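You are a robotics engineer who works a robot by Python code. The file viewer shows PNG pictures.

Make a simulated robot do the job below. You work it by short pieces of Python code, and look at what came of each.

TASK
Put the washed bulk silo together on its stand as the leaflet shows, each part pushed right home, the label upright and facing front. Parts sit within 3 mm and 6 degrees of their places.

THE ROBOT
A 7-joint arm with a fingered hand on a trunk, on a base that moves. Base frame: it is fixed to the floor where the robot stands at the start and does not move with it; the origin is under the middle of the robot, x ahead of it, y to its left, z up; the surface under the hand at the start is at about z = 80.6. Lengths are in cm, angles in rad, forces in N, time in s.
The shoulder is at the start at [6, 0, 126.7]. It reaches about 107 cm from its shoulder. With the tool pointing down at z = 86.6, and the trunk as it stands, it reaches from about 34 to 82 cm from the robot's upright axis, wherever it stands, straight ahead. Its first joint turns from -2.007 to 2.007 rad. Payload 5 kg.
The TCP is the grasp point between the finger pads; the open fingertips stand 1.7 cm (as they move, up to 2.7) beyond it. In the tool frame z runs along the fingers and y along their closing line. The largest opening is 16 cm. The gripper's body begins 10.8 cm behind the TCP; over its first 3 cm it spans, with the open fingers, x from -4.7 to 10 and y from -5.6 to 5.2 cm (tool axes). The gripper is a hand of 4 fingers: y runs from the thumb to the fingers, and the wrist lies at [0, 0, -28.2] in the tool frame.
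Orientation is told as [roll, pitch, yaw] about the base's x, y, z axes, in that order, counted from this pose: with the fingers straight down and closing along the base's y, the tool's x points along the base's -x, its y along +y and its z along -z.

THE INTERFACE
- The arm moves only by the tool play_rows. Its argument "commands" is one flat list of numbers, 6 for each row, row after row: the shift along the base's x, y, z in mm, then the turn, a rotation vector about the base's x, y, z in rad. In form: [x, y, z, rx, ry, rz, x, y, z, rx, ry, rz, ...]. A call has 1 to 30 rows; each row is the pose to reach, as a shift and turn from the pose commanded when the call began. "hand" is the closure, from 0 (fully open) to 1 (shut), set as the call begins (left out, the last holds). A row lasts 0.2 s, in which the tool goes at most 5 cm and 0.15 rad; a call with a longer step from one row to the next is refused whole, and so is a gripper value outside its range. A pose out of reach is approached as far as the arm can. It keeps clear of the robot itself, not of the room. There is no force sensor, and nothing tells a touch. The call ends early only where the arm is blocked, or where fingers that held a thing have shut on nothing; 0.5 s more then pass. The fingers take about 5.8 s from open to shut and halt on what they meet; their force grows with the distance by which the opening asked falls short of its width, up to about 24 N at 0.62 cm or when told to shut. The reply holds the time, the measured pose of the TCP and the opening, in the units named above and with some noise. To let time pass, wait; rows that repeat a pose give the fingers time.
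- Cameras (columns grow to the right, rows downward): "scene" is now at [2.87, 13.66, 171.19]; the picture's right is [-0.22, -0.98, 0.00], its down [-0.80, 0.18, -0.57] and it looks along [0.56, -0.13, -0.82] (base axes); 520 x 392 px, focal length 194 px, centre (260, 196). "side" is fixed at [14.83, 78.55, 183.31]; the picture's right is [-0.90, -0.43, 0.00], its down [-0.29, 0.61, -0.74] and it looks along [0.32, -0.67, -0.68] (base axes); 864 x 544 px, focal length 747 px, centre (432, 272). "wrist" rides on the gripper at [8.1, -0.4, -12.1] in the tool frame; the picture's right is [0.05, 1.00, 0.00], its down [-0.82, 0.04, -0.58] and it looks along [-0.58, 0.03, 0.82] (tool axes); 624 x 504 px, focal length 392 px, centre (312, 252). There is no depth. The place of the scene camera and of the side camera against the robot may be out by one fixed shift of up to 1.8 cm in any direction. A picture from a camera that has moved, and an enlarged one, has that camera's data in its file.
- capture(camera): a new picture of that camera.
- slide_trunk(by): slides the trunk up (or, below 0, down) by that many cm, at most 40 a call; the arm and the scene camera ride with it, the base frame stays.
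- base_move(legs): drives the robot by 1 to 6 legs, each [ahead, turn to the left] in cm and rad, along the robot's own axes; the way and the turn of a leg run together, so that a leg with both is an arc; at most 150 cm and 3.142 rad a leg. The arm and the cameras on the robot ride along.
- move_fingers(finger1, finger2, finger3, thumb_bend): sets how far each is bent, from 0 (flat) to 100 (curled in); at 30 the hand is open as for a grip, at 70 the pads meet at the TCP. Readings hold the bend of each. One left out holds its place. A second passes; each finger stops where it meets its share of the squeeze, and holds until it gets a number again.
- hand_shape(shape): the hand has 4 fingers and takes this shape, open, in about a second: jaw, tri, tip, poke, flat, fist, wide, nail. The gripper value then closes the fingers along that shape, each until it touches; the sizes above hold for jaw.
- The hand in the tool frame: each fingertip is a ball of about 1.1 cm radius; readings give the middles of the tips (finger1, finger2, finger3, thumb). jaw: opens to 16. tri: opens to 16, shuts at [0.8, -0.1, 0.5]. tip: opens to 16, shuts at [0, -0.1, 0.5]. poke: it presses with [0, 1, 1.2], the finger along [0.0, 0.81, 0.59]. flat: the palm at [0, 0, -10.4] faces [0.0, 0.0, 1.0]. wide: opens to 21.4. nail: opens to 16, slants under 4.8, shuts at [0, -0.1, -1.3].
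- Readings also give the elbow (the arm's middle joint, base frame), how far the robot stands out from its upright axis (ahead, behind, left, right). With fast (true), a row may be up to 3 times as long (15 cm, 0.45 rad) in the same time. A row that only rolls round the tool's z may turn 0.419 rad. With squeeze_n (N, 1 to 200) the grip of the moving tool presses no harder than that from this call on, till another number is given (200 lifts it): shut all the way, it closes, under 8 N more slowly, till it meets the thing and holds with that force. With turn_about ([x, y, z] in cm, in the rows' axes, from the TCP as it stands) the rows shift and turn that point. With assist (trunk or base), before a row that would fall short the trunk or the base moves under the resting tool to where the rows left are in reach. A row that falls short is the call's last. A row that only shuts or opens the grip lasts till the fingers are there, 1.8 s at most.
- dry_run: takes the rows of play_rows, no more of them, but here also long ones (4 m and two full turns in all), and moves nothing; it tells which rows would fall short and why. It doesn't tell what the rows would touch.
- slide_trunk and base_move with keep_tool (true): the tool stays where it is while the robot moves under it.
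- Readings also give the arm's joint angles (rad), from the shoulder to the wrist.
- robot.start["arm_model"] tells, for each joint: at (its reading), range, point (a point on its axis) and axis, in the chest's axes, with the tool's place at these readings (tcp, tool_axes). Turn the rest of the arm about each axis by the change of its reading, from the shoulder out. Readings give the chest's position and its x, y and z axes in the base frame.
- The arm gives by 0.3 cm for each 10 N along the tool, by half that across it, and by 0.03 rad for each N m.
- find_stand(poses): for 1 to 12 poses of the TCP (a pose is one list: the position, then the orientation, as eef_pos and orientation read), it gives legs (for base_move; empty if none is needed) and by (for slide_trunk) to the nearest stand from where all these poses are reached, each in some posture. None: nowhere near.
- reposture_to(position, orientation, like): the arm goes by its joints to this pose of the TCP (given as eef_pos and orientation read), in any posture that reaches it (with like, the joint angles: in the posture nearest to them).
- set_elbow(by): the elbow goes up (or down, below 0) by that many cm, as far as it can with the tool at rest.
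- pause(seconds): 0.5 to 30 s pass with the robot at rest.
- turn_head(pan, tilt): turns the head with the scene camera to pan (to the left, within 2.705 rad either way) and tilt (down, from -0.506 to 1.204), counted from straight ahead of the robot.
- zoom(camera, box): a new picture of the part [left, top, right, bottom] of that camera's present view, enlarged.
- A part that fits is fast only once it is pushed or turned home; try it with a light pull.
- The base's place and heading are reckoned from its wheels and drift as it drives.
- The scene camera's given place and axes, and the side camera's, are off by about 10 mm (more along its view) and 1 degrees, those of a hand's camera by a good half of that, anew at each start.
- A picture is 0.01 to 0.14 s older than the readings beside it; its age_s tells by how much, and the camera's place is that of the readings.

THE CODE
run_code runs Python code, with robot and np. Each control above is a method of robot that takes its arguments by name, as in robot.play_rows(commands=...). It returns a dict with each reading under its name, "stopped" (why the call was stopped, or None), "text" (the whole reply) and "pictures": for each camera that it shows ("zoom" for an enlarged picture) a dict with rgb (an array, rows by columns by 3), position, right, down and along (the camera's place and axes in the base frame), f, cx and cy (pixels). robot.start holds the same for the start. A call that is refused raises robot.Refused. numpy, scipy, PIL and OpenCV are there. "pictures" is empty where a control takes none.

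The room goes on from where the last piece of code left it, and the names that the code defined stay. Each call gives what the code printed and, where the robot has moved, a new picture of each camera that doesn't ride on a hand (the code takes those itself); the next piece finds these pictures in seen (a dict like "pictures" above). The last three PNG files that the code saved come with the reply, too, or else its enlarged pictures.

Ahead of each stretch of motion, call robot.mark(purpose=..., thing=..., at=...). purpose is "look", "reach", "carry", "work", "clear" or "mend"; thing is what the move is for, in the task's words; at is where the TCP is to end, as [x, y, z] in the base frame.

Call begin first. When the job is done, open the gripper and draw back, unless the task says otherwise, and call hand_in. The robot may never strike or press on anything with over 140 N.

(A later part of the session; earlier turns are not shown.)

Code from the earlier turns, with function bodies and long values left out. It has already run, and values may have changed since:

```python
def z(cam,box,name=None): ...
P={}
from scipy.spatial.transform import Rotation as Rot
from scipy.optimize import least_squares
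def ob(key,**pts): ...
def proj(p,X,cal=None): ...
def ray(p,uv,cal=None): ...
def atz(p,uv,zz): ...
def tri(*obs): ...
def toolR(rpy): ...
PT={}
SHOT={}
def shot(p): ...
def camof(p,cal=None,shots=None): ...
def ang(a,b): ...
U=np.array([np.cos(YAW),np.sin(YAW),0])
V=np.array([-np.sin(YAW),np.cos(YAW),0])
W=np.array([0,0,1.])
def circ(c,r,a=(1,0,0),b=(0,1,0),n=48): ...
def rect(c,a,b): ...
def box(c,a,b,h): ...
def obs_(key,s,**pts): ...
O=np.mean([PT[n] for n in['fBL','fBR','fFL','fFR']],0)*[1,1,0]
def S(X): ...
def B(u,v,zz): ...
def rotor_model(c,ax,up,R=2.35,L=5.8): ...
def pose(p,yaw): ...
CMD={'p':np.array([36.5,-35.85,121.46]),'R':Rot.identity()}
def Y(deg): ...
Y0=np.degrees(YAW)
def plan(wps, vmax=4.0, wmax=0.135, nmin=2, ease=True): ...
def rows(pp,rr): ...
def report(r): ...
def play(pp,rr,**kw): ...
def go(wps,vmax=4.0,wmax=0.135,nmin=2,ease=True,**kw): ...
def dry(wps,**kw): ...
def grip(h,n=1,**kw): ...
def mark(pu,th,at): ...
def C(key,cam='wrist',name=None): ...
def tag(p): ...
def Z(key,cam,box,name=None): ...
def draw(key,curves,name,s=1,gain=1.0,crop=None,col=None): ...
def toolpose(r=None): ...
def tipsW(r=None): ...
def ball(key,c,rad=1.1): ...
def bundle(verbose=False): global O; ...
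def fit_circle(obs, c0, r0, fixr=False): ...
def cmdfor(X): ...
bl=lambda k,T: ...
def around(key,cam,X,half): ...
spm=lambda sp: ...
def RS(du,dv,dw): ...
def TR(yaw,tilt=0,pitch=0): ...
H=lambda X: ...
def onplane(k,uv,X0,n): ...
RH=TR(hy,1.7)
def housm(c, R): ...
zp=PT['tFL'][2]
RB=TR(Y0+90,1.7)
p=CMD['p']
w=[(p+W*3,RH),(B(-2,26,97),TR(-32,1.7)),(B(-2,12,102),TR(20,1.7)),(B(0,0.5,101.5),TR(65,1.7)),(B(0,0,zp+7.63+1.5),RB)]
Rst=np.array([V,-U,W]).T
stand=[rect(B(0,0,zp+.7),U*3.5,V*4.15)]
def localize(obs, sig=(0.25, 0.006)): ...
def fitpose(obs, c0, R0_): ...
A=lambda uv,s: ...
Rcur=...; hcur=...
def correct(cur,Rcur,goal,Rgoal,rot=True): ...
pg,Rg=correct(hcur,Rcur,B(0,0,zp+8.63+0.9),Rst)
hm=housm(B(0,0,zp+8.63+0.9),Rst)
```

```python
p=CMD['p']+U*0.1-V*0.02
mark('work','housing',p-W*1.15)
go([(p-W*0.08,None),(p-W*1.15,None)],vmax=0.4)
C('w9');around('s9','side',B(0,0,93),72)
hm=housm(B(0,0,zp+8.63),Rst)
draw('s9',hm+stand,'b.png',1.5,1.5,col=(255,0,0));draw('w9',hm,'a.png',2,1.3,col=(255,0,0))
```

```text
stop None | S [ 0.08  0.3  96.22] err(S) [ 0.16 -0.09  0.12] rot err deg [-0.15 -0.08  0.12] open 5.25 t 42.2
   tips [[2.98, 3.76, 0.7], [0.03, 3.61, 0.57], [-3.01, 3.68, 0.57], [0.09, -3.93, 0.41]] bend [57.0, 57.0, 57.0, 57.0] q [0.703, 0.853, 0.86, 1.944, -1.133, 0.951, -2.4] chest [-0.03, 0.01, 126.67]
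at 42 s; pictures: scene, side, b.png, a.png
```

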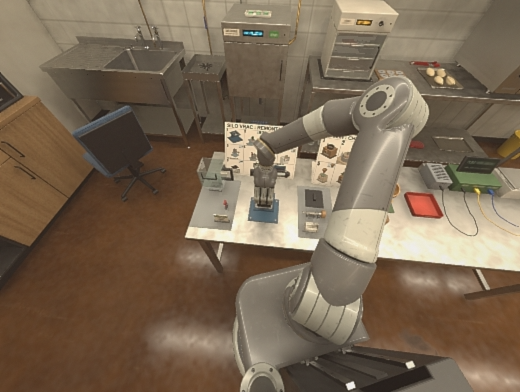

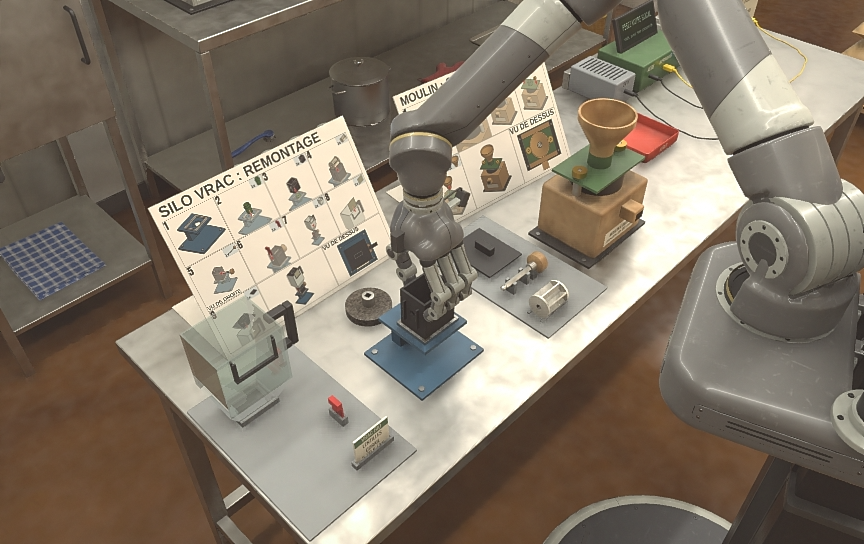

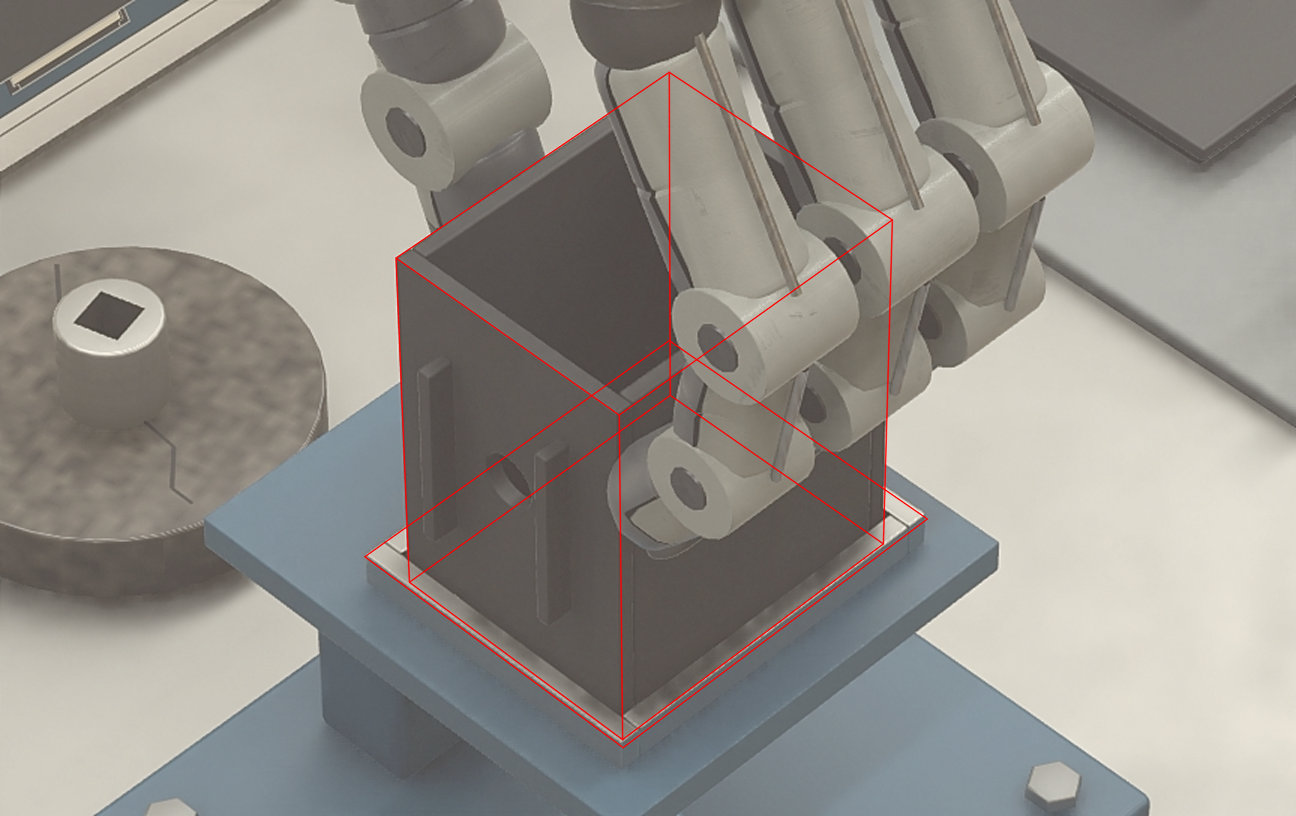

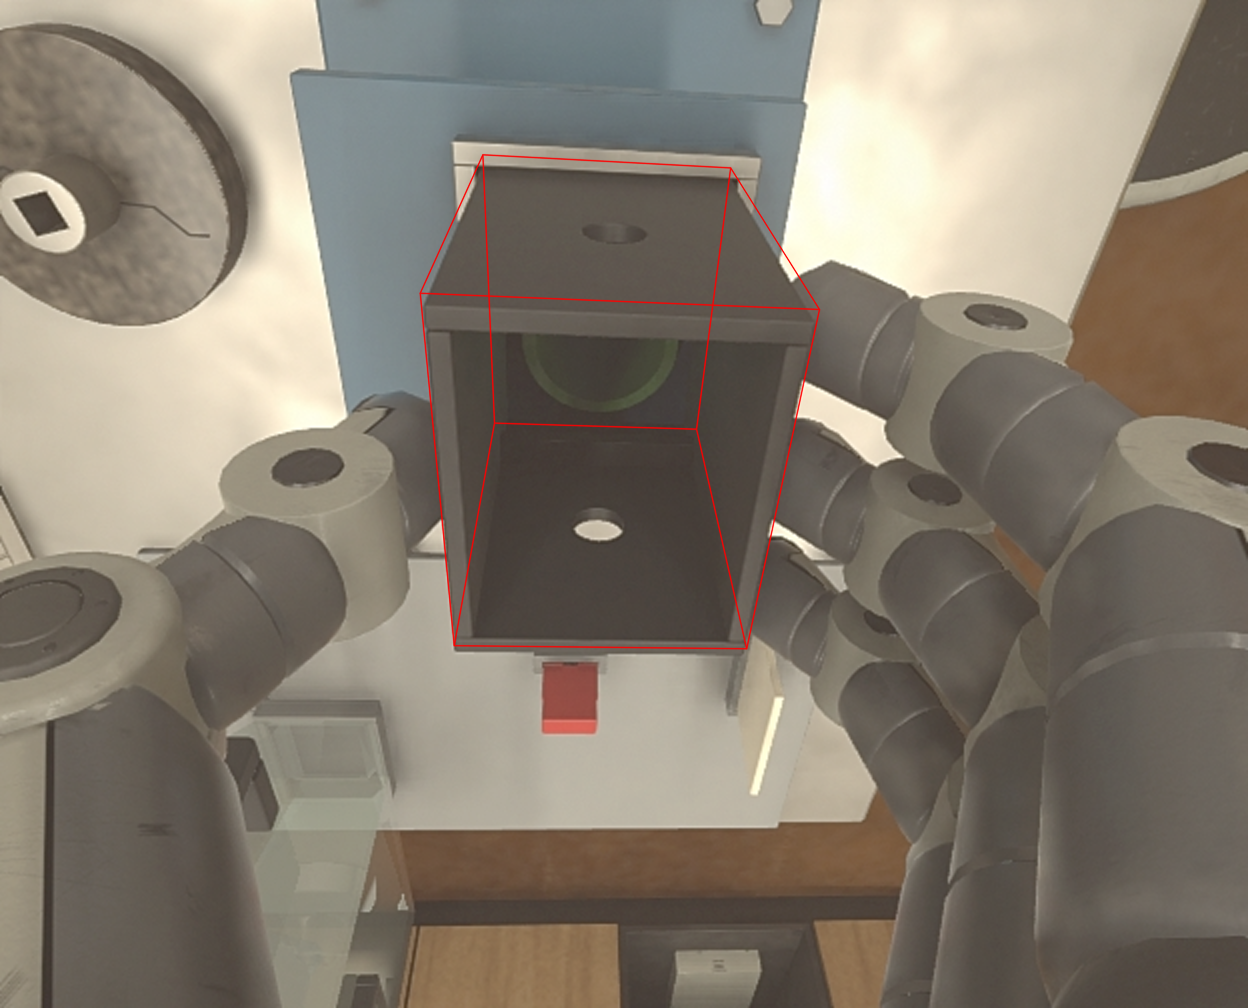

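```python
p=CMD['p'].copy()
go([(p-W*0.25,None)],vmax=0.3)
around('s9','side',B(0,0,93),72);draw('s9',hm,'a.png',1.5,1.5,col=(255,0,0),crop=[200,100,700,540])
go([(p+W*0.5,None)],vmax=0.4)
around('s10','side',B(0,0,93),72);draw('s10',hm,'b.png',1.5,1.5,col=(255,0,0),crop=[200,100,700,540])
```

```text
stop None | S [ 0.09  0.3  96.18] err(S) [ 0.17 -0.09  0.33] rot err deg [-0.15 -0.14  0.06] open 5.28 t 42.8
   tips [[2.98, 3.76, 0.7], [0.03, 3.61, 0.57], [-3.01, 3.68, 0.57], [0.09, -3.93, 0.41]] bend [57.0, 57.0, 57.0, 57.0] q [0.702, 0.855, 0.859, 1.944, -1.134, 0.949, -2.398] chest [-0.06, -0.01, 126.67]
stop None | S [ 0.    0.45 96.35] err(S) [ 0.09  0.06 -0.25] rot err deg [-0.21  0.03  0.17] open 5.28 t 43.5
   tips [[2.98, 3.76, 0.7], [0.03, 3.61, 0.57], [-3.0, 3.77, 0.61], [0.09, -3.93, 0.41]] bend [56.0, 57.0, 57.0, 57.0] q [0.705, 0.85, 0.86, 1.946, -1.129, 0.953, -2.403] chest [0.08, 0.0, 126.53]
at 43 s; pictures: scene, side, a.png, b.png
```

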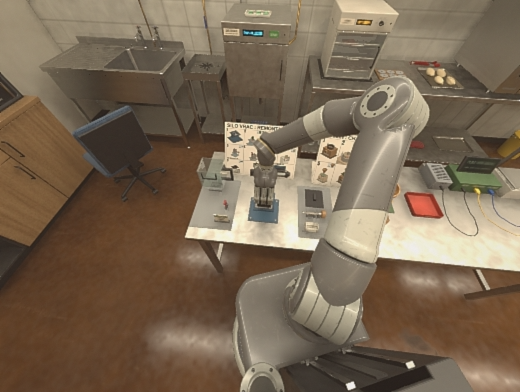

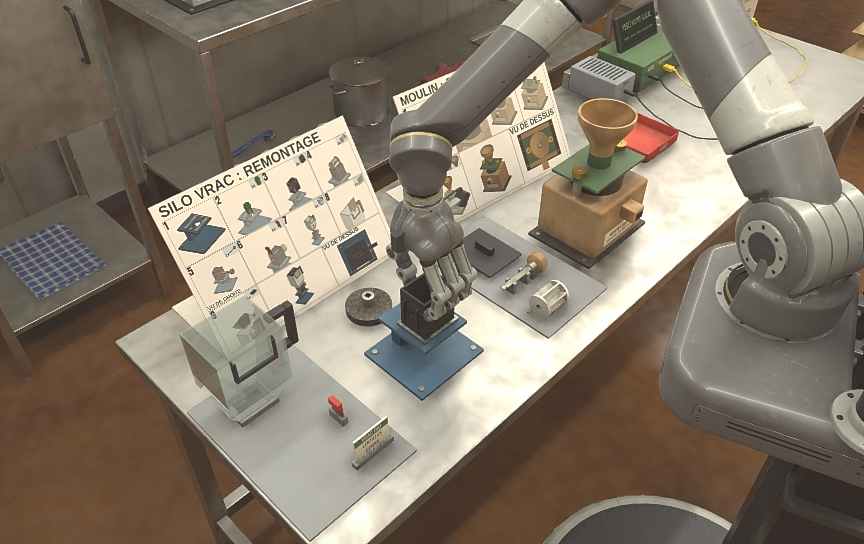

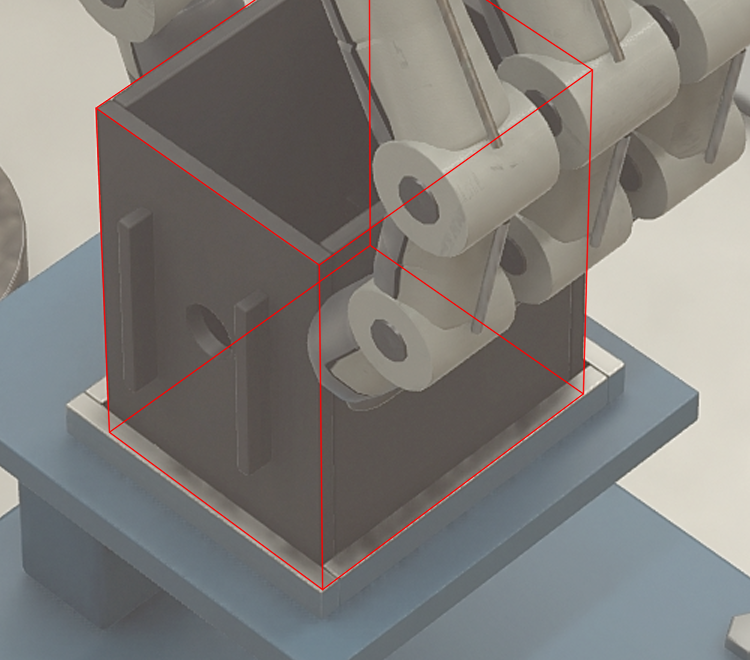

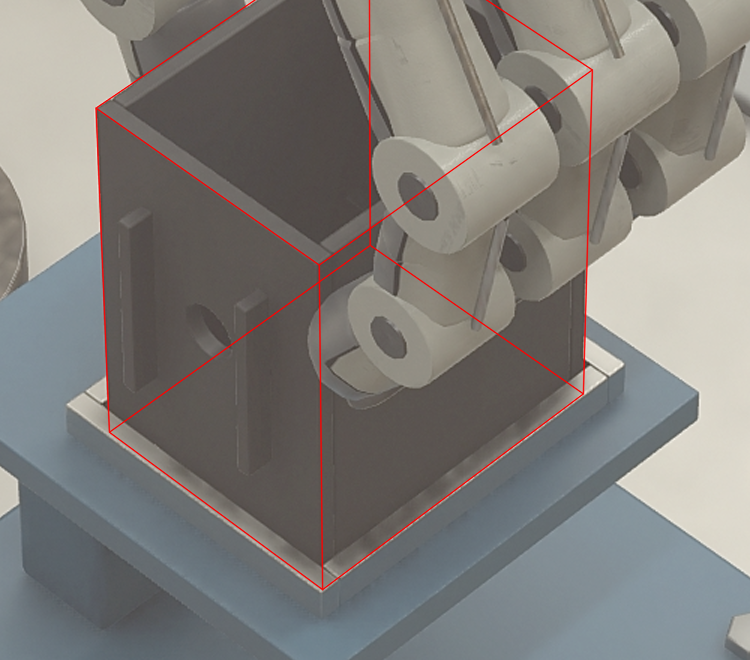

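```python
mark('clear','housing',p+W*0.15)
go([(p+W*0.15,None)],vmax=0.4,nmin=3,hand=0.56)
from scipy.ndimage import map_coordinates,gaussian_filter
def edges(key,X,rng=5,sign=0,ch=None):
    # X: curve points; returns snapped pixel places and strengths
    p=P[key];g=p['rgb'].astype(float);g=g.mean(2) if ch is None else g@np.array(ch);g=gaussian_filter(g,0.8)
    uv=proj(p,X);t=np.gradient(uv,axis=0);t/=np.linalg.norm(t,axis=1)[:,None];n=np.c_[-t[:,1],t[:,0]]
    s=np.arange(-rng,rng+.01,.1);out=[];st=[]
    for a,b in zip(uv,n):
        q=a+s[:,None]*b-0.5;v=map_coordinates(g,[q[:,1],q[:,0]],order=3,mode='nearest',prefilter=False);d=np.gradient(v,s)
        d=np.abs(d) if sign==0 else d*sign;i=d.argmax();out.append(a+s[i]*b);st.append(d[i])
    return np.array(out),np.array(st)
def fitc(obs,c0,r0):
    def res(x): return np.concatenate([[np.linalg.norm(atz(k,uv,x[2])[:2]-x[:2])-x[3] for uv in l] for k,l in obs]+[[1e-3*(x[2]-c0[2])]])
    s=least_squares(res,np.r_[c0,r0],loss='cauchy',f_scale=0.015);return S(s.x[:3]),s.x[3],np.median(np.abs(s.fun))
def fitc_z(k,l,zz,r0):
    X=np.array([atz(k,uv,zz) for uv in l])
    s=least_squares(lambda x:np.linalg.norm(X[:,:2]-x[:2],axis=1)-x[2],[O[0],O[1],r0],loss='cauchy',f_scale=.015);return S([s.x[0],s.x[1],zz]).round(3),s.x[2],np.median(np.abs(s.fun))
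np.set_printoptions(precision=3)
e,s_=edges('s_stand',circ(B(0,0,zp),1.97));print('hole',fitc_z('s_stand',e,zp,1.97))
e5,s_=edges('s5',circ(B(0,0,zp+1.65),1.56));print('spout in',fitc_z('s5',e5,zp+1.65,1.56))
ew,s_=edges('w5',circ(B(0,0,zp+1.65),1.56),3);print(fitc([('s5',e5),('w5',ew[s_>2])],B(0,0,zp+1.65),1.56))
draw('s5',[circ(B(0,0,zp),2.3)],'a.png',4,1.6,crop=[320,220,550,410])
draw('s_rot',[circ(PT['spout']-W*1.65,2.3)],'b.png',4,1.6,crop=[540,70,730,250])
np.set_printoptions(precision=2)
```

```text
stop None | S [-0.01  0.43 96.24] err(S) [ 0.07  0.04 -0.01] rot err deg [-0.21  0.03  0.17] open 6.78 t 44.5
   tips [[3.04, 4.48, 0.67], [0.06, 4.51, 0.72], [-2.96, 4.41, 0.61], [-0.03, -4.76, 0.36]] bend [53.0, 53.0, 53.0, 53.0] q [0.703, 0.853, 0.859, 1.943, -1.129, 0.951, -2.403] chest [0.03, 0.0, 126.57]
hole (array([-0.002,  0.003, 88.838]), np.float64(1.9744787297811548), np.float64(0.008147466238453083))
spout in (array([ 0.091,  0.032, 90.488]), np.float64(1.5896366295996573), np.float64(0.0045509208225826825))
(array([-0.001,  0.121, 90.617]), np.float64(1.581985436095954), np.float64(0.005595136824404268))
at 44 s; pictures: scene, side, a.png, b.png
```

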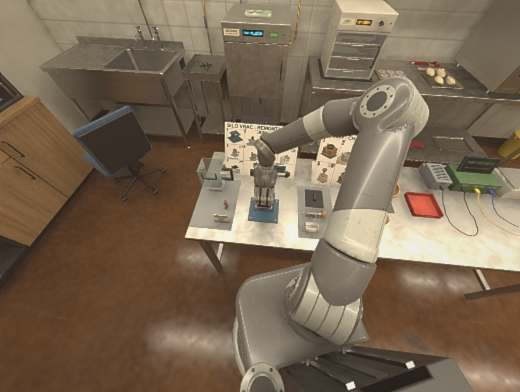

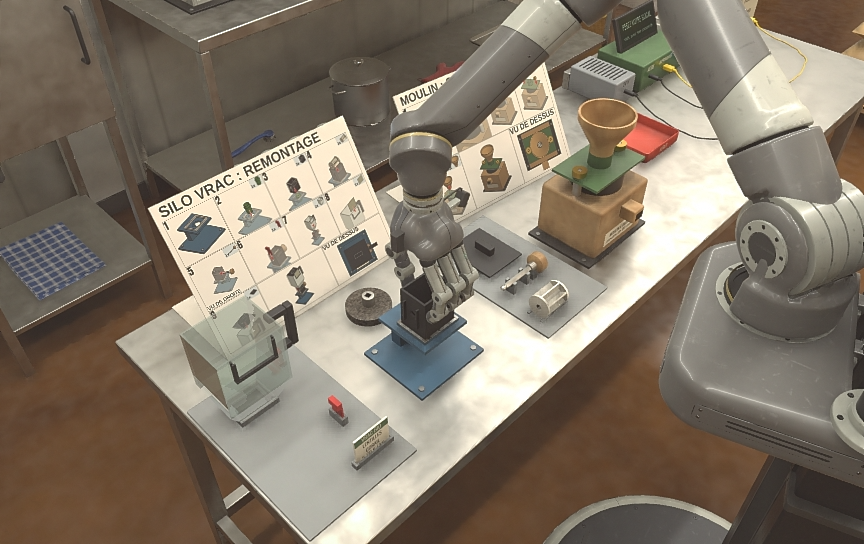

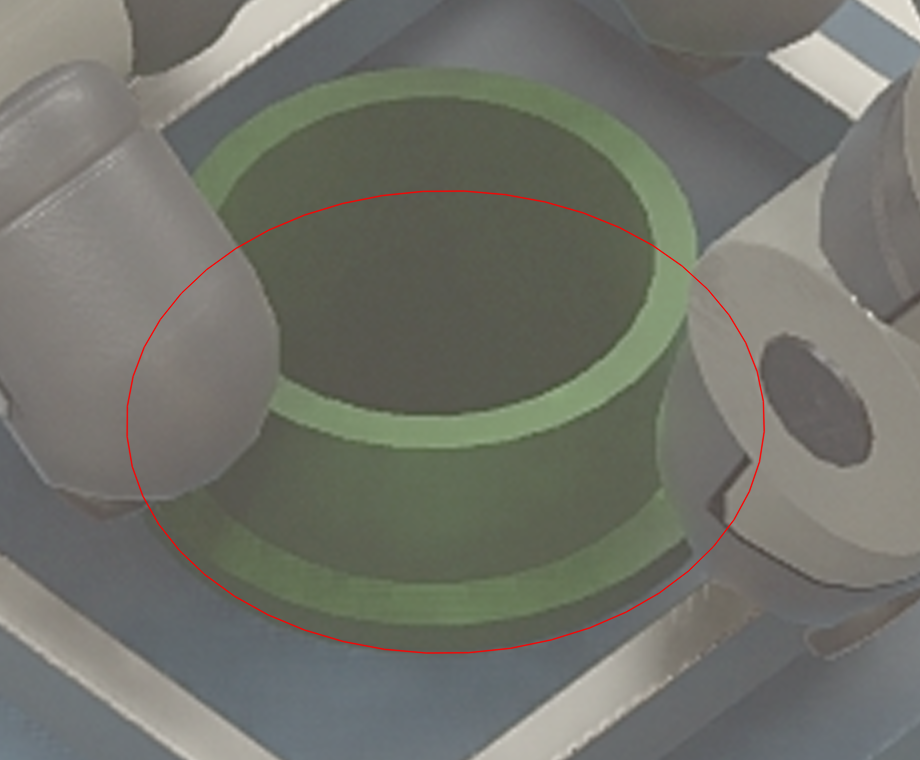

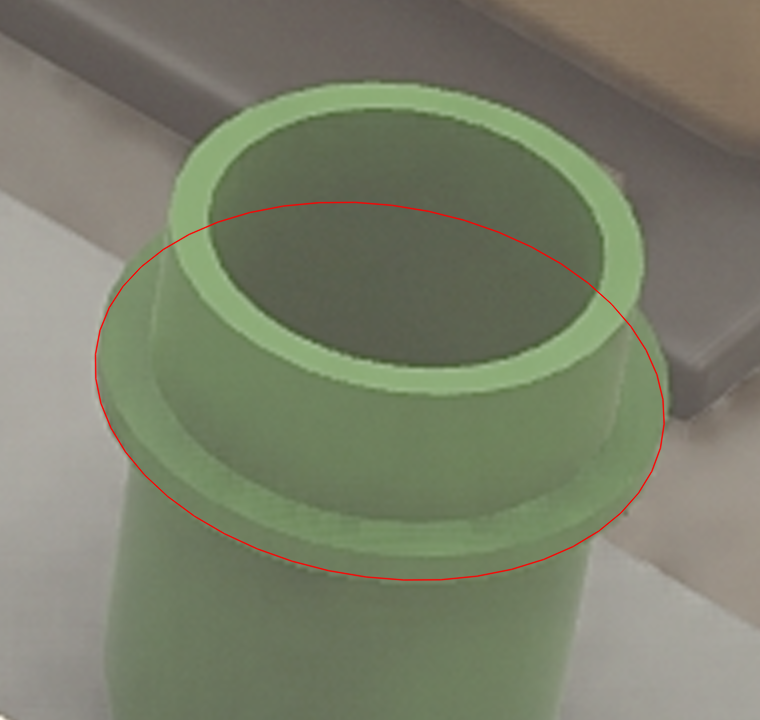

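```python
np.set_printoptions(precision=3)
def seg(a,b,n=15,m=.12): t=np.linspace(m,1-m,n)[:,None];return np.asarray(a)*(1-t)+np.asarray(b)*t
def fit_edges(items,c0,R0_,rng=4,it=2,minst=0.6,rotw=0.05,show=True):
    # items: (key, model polyline pts (n,3)); returns pose
    x=np.zeros(6)
    def X(x,m): return c0+x[:3]+m@(RS(*x[3:]).as_matrix()@R0_).T
    for i in range(it):
        data=[]
        for k,m in items:
            Xc=X(x,m);e,st=edges(k,Xc,rng if i==0 else min(rng,2));uv=proj(k,Xc);t=np.gradient(uv,axis=0);t/=np.linalg.norm(t,axis=1)[:,None]
            H_,W_=P[k]['rgb'].shape[:2];ok=(st>minst)&(uv[:,0]>3)&(uv[:,0]<W_-3)&(uv[:,1]>3)&(uv[:,1]<H_-3)
            data.append((k,m[ok],e[ok],np.c_[-t[:,1],t[:,0]][ok]))
        f=lambda x:np.r_[np.concatenate([((proj(k,X(x,m))-e)*n).sum(1) for k,m,e,n in data]),x[3:]*rotw,x[:3]*0.1]
        so=least_squares(f,x,loss='cauchy',f_scale=0.5);x=so.x
    c=c0+x[:3];R=RS(*x[3:]).as_matrix()@R0_
    if show:print('edge pose S',S(c),'rot',x[3:],'n',len(so.fun),'med',np.median(np.abs(so.fun)))
    return c,R,x[3:]
C('w10');Z('w10a','wrist',[200,50,420,228]);around('s10','side',B(0,0,93),72);around('c10','scene',B(0,0,93),43)
draw('w10a',[],'a.png',2,2.0);draw('s10',[],'b.png',1.5,1.8)
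```

```text
at 44 s; pictures: a.png, b.png
```

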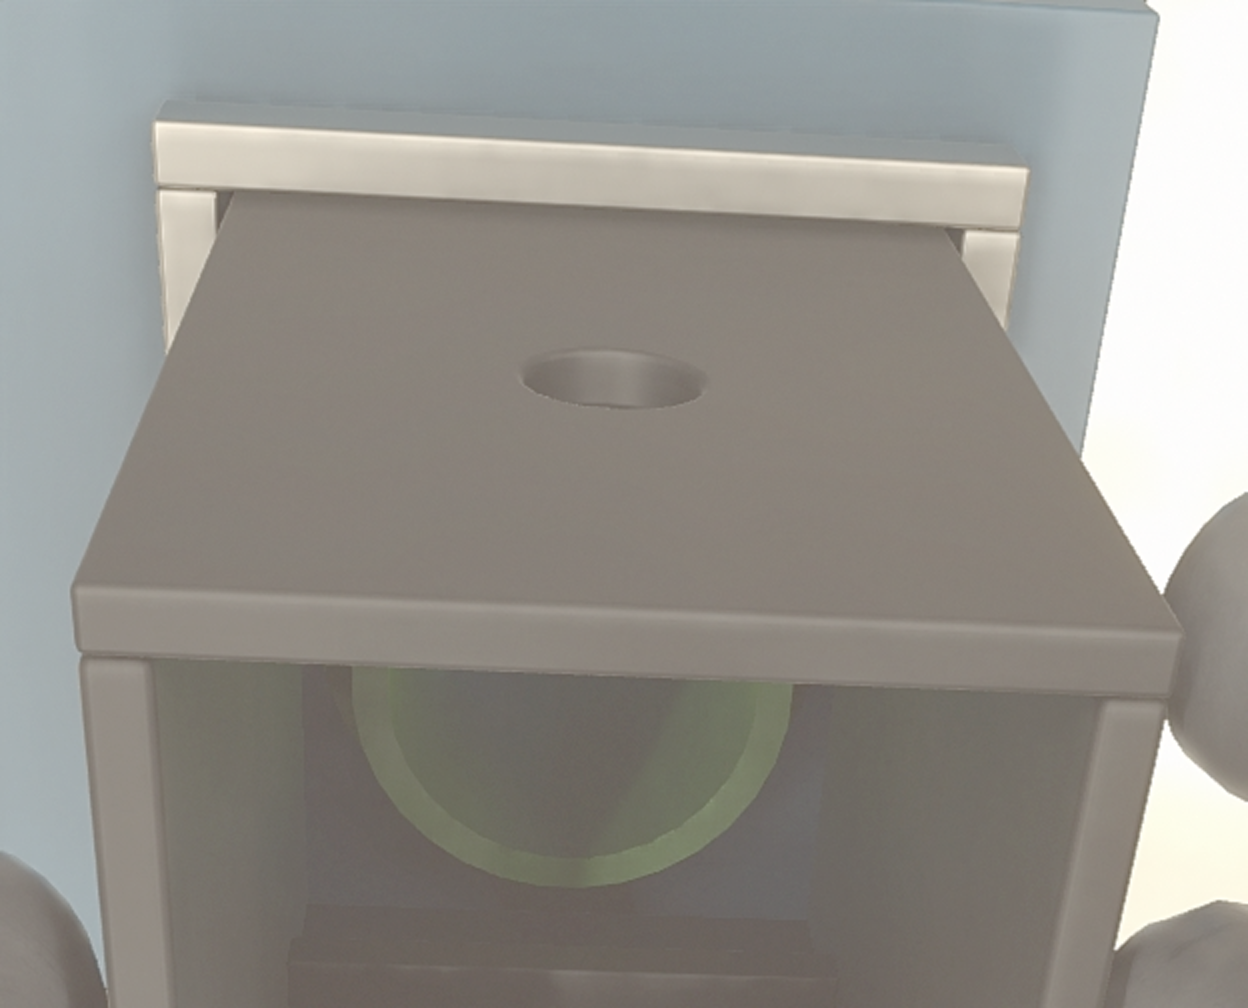

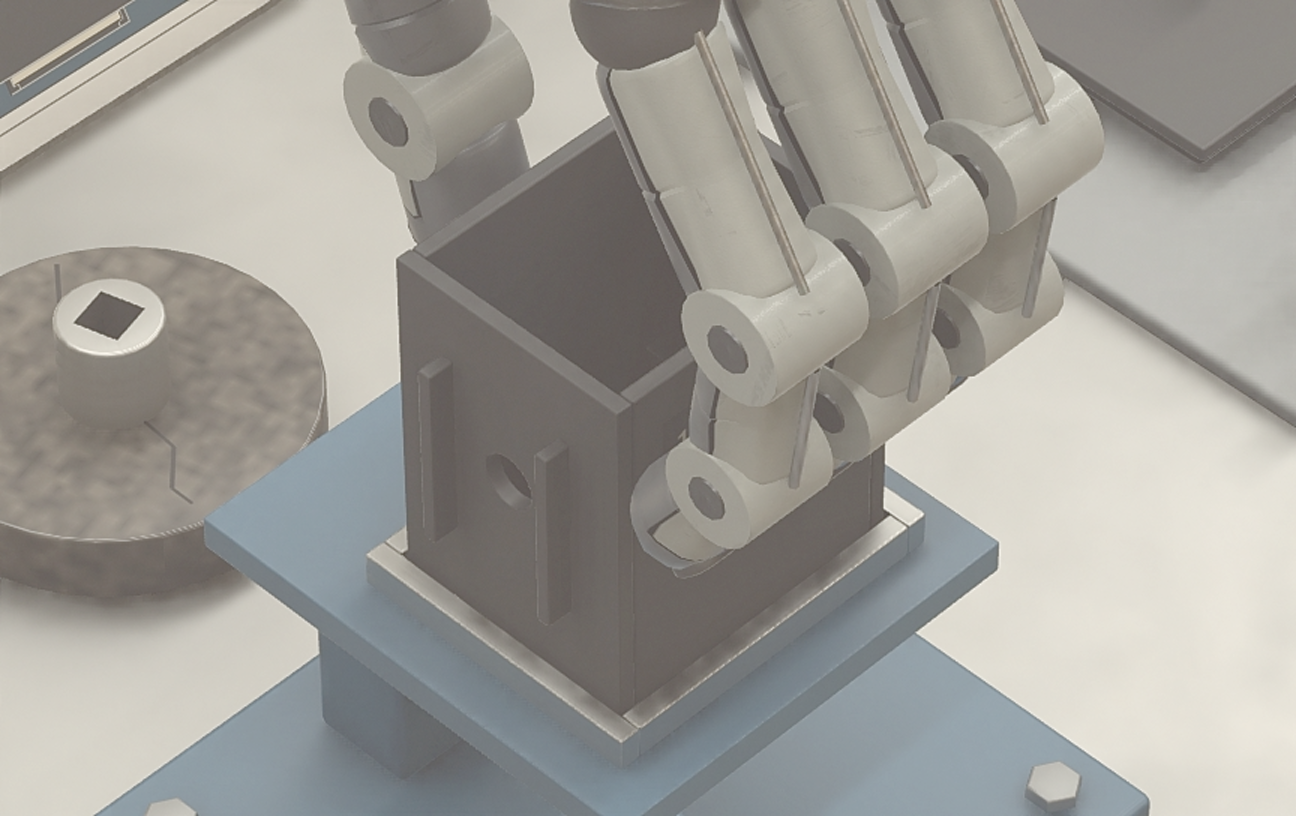

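```python
ZT=zp+8.63
localize([('w10a',B(3.5,-4.15,zp+.7),A((153,120),2)),('w10a',B(-3.5,-4.15,zp+.7),A((1030,167),2)),('w10a',B(2.9,-3.57,ZT),A((70,584),2)),('w10a',B(-2.9,-3.57,ZT),A((1185,633),2)),('w10',B(2.9,3.57,ZT),A((455,650),2)),('w10',B(-2.9,3.57,ZT),A((744,655),2))])
c=circ(B(0,0,zp+1.65),1.88,U,V)[1:24]
e,s_=edges('w10a',c,9,ch=[-1,1,0]);print(fitc_z('w10a',e,zp+1.65,1.88))
draw('w10a',[circ(B(0,0,zp+1.65),1.88,U,V)]+hm,'a.png',2,2.0)
```

```text
loc [-0.024 -0.143 -0.198] [-0.048  0.124 -0.165] max px 1.336180242307364
(array([ 0.019,  0.119, 90.488]), np.float64(1.9206046800785228), np.float64(0.003279696527797915))
at 44 s; pictures: a.png
```

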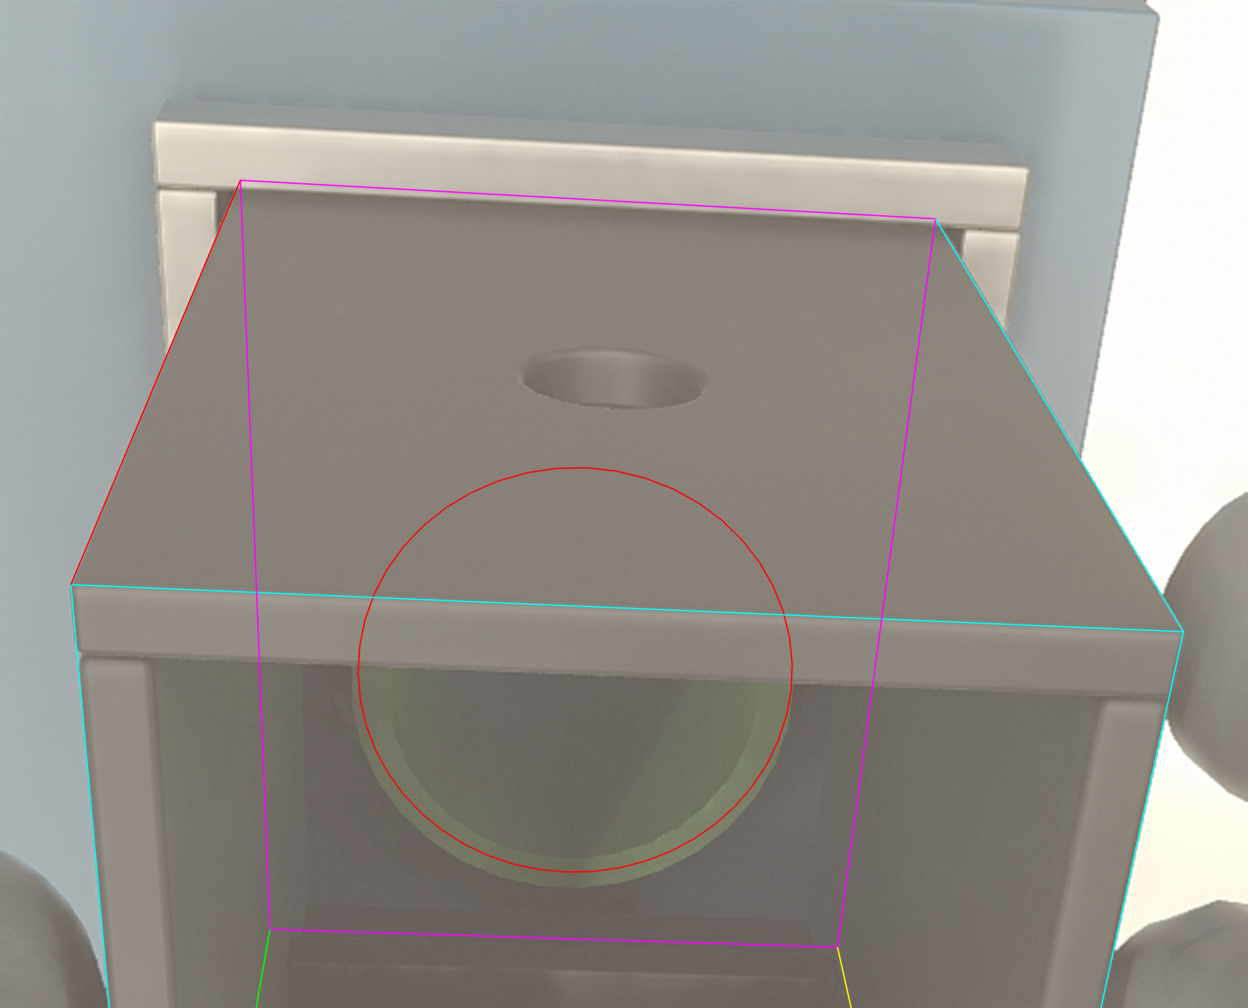

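```python
np.set_printoptions(precision=2)
RB0=TR(Y0+90)
mark('reach','spout',B(-4,1,93))
go([(CMD['p']+W*3.6,RB0),(B(-3.5,1.0,102.5),RB0)],vmax=2.5)
r=robot.hand_shape(shape='flat');report(r)
C('w11');around('s11','side',B(-2,0,102),100);T=tipsW();print(S(T))
draw('w11',hm+bl('w11',T),'a.png',2,1.3);draw('s11',bl('s11',T),'b.png',1.4,1.3)
```

```text
stop None | S [ -3.43   1.05 102.43] err(S) [ 0.07  0.05 -0.07] rot err deg [-0.11 -0.23 -0.11] open 6.96 t 46.1
   tips [[3.04, 4.48, 0.67], [0.06, 4.51, 0.72], [-2.96, 4.41, 0.61], [-0.03, -4.85, 0.33]] bend [52.0, 53.0, 53.0, 52.0] q [0.78, 0.675, 0.974, 2.072, -1.045, 0.955, -2.384] chest [0.03, 0.0, 126.57]
stop None | S [ -3.44   1.06 102.42] err(S) [ 0.06  0.06 -0.08] rot err deg [-0.11 -0.11 -0.11] open 0.0 t 47.0
   tips [[2.97, 1.63, 1.81], [-0.02, 3.76, 1.97], [-2.98, 1.59, 1.84], [-0.07, 2.2, 0.45]] bend [63.0, 52.0, 63.0, 22.0] q [0.78, 0.677, 0.974, 2.072, -1.045, 0.956, -2.386] chest [0.03, 0.0, 126.57]
[[ -5.07  -1.91 100.61]
 [ -7.2    1.08 100.44]
 [ -5.02   4.04 100.57]
 [ -5.64   1.13 101.97]]
at 47 s; pictures: scene, side, a.png, b.png
```

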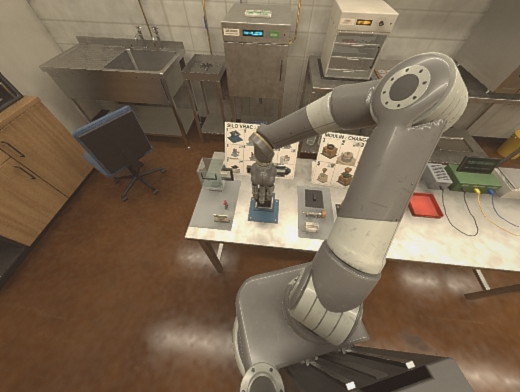

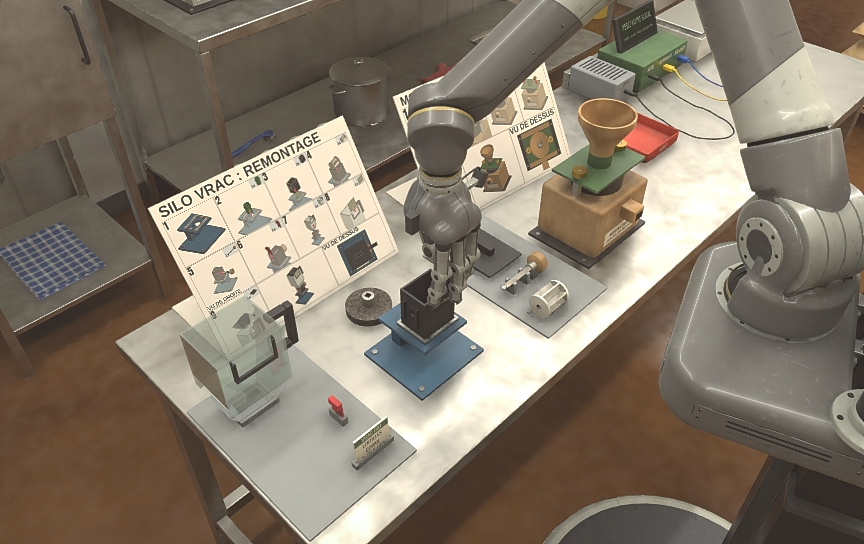

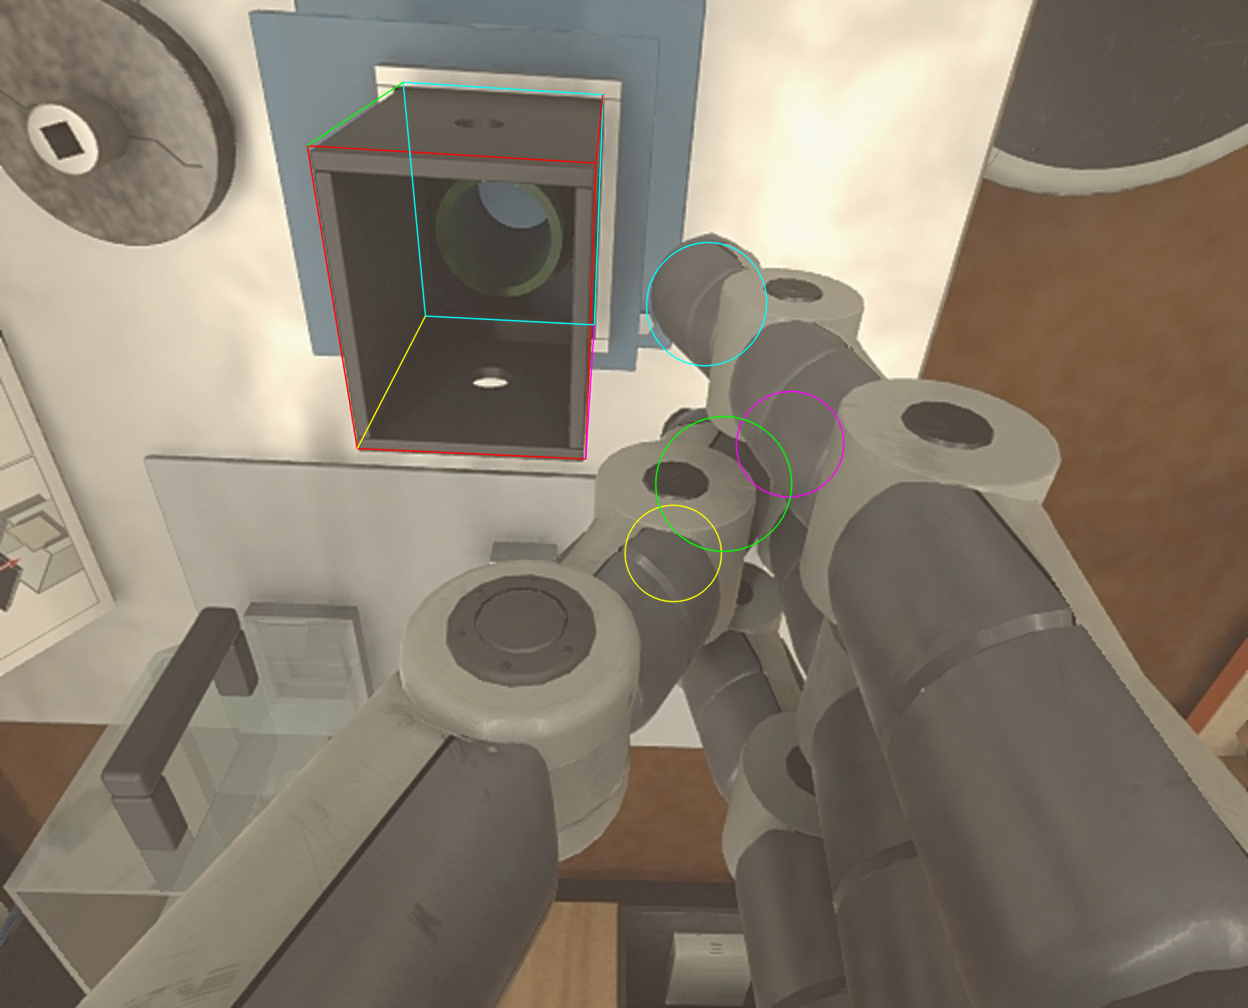

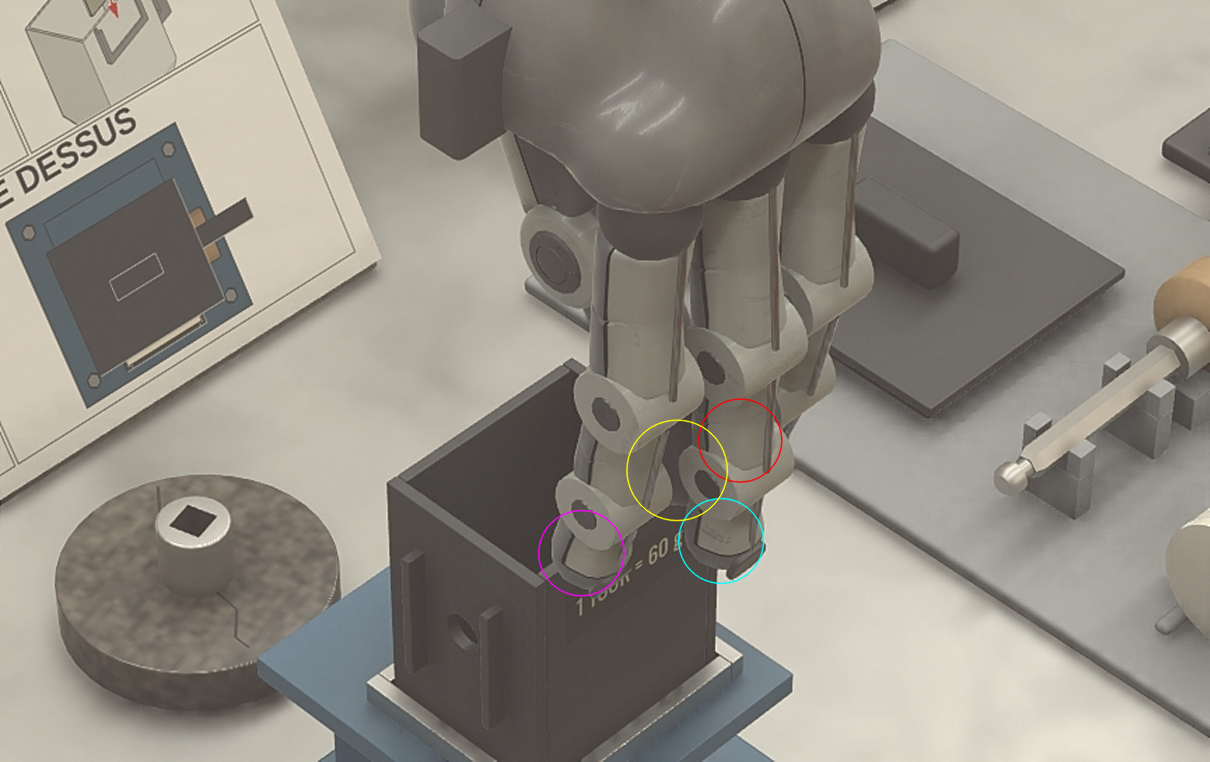

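```python
r=robot.hand_shape(shape='tip');report(r)
C('w12');around('s12','side',B(0,0,104),110);T=tipsW();print(S(T))
def wtool(k,uv,xp):
    p,R=toolpose(P[k]['last']) if 'last' in P[k] else toolpose(robot.start)
    return R.T@(onplane(k,uv,p+R[:,0]*xp,R[:,0])-p)
for k,d,kn in [('w11',(675,481),(521,619)),('w2',(459,465),(202,584)),('w4',(378,465),(105,594)),('w9',(307,466),(40,605)),('w6',(233,467),(0,612))]:
    print(k,P[k]['last']['fingertips'][3],wtool(k,A(d,2),1.35),wtool(k,A(kn,2),1.6))
print(wtool('w0',(24,228),1.35))
print('finger2 shut',wtool('w2',A((776,472),2),1.15),wtool('w2',A((957,634),2),1.3))
draw('w12',hm+bl('w12',T),'a.png',2,1.3);draw('s12',bl('s12',T),'b.png',1.4,1.3)
```

```text
stop None | S [ -3.44   1.06 102.42] err(S) [ 0.06  0.06 -0.08] rot err deg [-0.11 -0.11 -0.11] open 16.03 t 47.9
   tips [[3.0, 11.94, -0.94], [-0.04, 8.56, 1.01], [-2.98, 11.88, -1.03], [-0.01, -9.06, 0.64]] bend [6.0, 30.0, 7.0, 30.0] q [0.78, 0.677, 0.974, 2.072, -1.045, 0.956, -2.386] chest [0.03, 0.0, 126.57]
[[-15.39  -1.92 103.34]
 [-12.     1.11 101.39]
 [-15.32   4.06 103.42]
 [  5.62   1.05 101.8 ]]
w11 [-0.07, 2.2, 0.45] [ 1.35  1.   -1.63] [ 1.6  -1.11 -5.15]
w2 [-0.09, -1.18, 0.38] [ 1.35 -2.28 -1.9 ] [ 1.6  -4.78 -5.09]
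w4 [0.0, -2.51, 0.44] [ 1.35 -3.6  -2.05] [ 1.6  -5.88 -5.35]
w9 [0.09, -3.93, 0.41] [ 1.35 -4.56 -2.14] [ 1.6  -6.42 -5.58]
w6 [-0.01, -5.38, 0.44] [ 1.35 -5.65 -2.19] [ 1.6  -6.8  -5.61]
[ 1.35 -8.45 -2.35]
finger2 shut [ 1.15  2.81 -1.38] [ 1.3   4.45 -5.15]
at 48 s; pictures: scene, side, a.png, b.png
```

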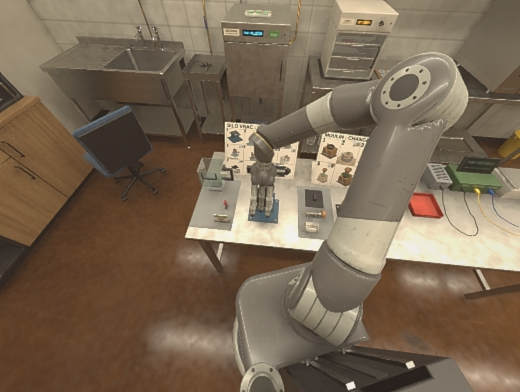

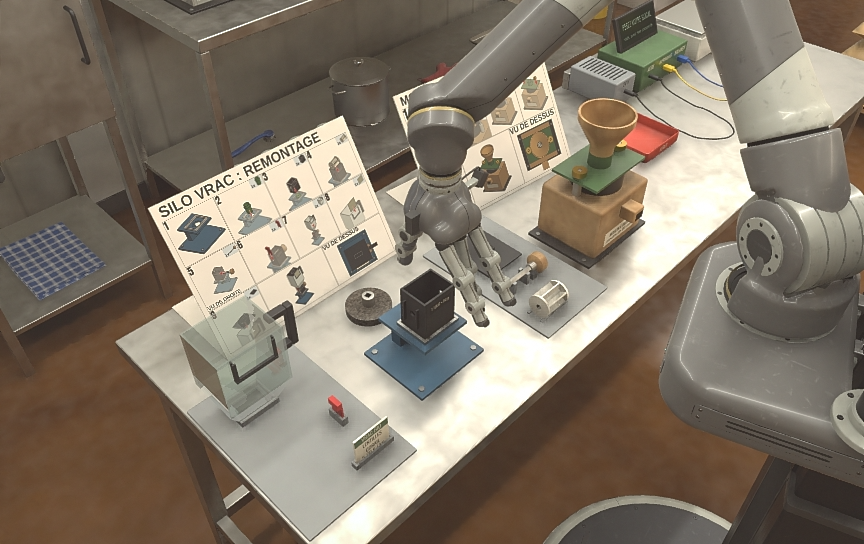

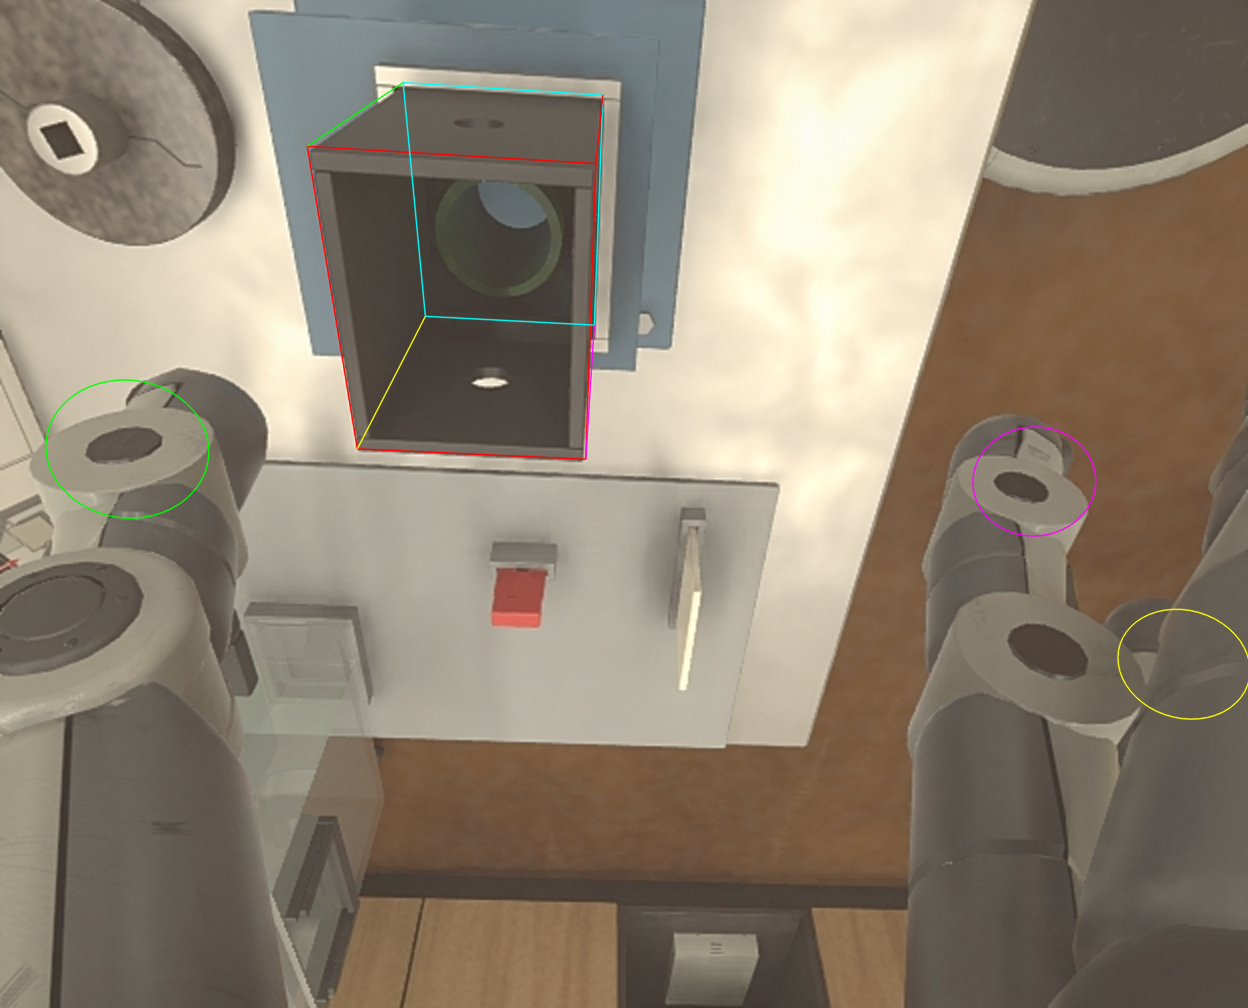

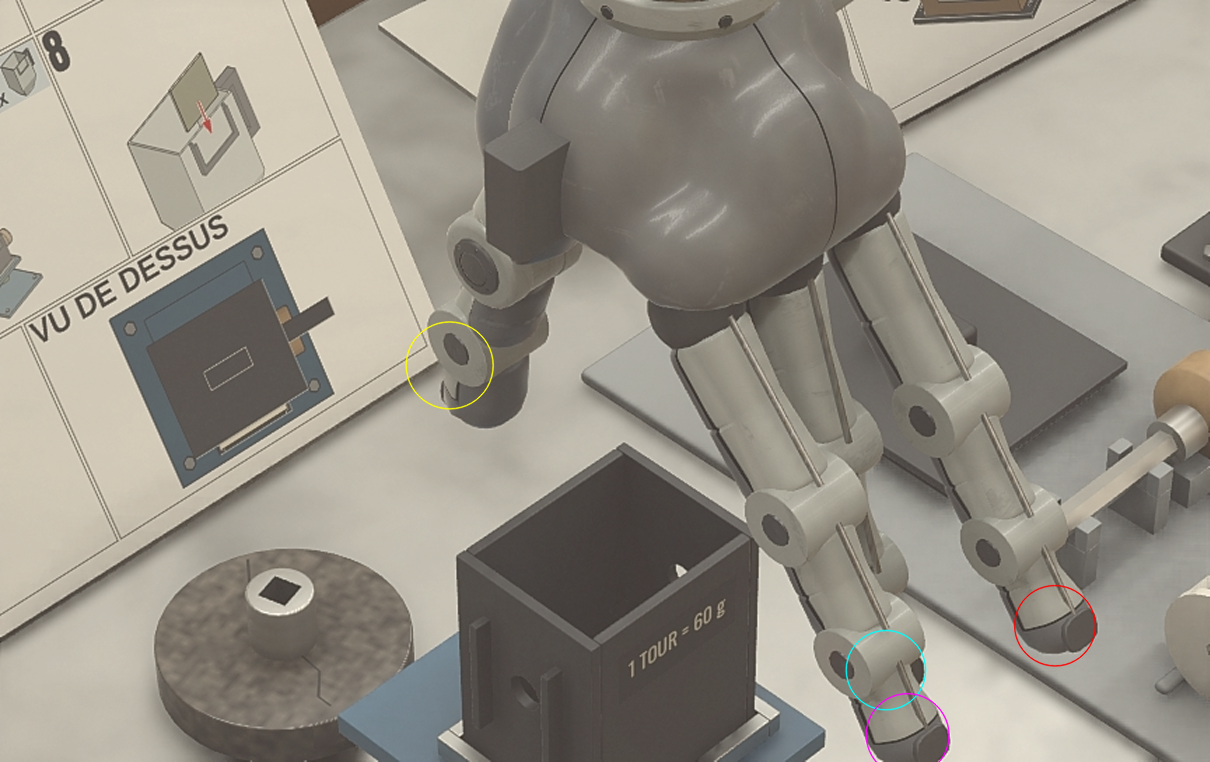

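```python
mark('reach','spout',B(-8.5,1.1,92))
go([(B(-7.9,1.1,101.0),RB0),(B(-8.5,1.1,96.5),RB0)],vmax=2.2)
C('w12');around('s12','side',B(0,0,98),80);T=tipsW();print(S(T))
draw('w12',hm+bl('w12',T),'a.png',2,1.3);draw('s12',bl('s12',T+U*.1-V*.4+W*.1),'b.png',1.4,1.3)
```

```text
stop None | S [-8.44  1.1  96.47] err(S) [ 0.06  0.   -0.03] rot err deg [-0.11 -0.11 -0.11] open 16.03 t 49.6
   tips [[2.94, 12.47, -1.47], [0.0, 8.87, 0.89], [-3.03, 12.56, -1.49], [-0.05, -9.15, 0.51]] bend [1.0, 29.0, 1.0, 29.0] q [0.702, 0.719, 0.88, 2.215, -1.171, 0.773, -2.121] chest [0.04, -0.01, 126.58]
[[-20.92  -1.81  97.92]
 [-17.31   1.12  95.56]
 [-21.     4.16  97.93]
 [  0.71   1.13  95.98]]
at 50 s; pictures: scene, side, a.png, b.png
```

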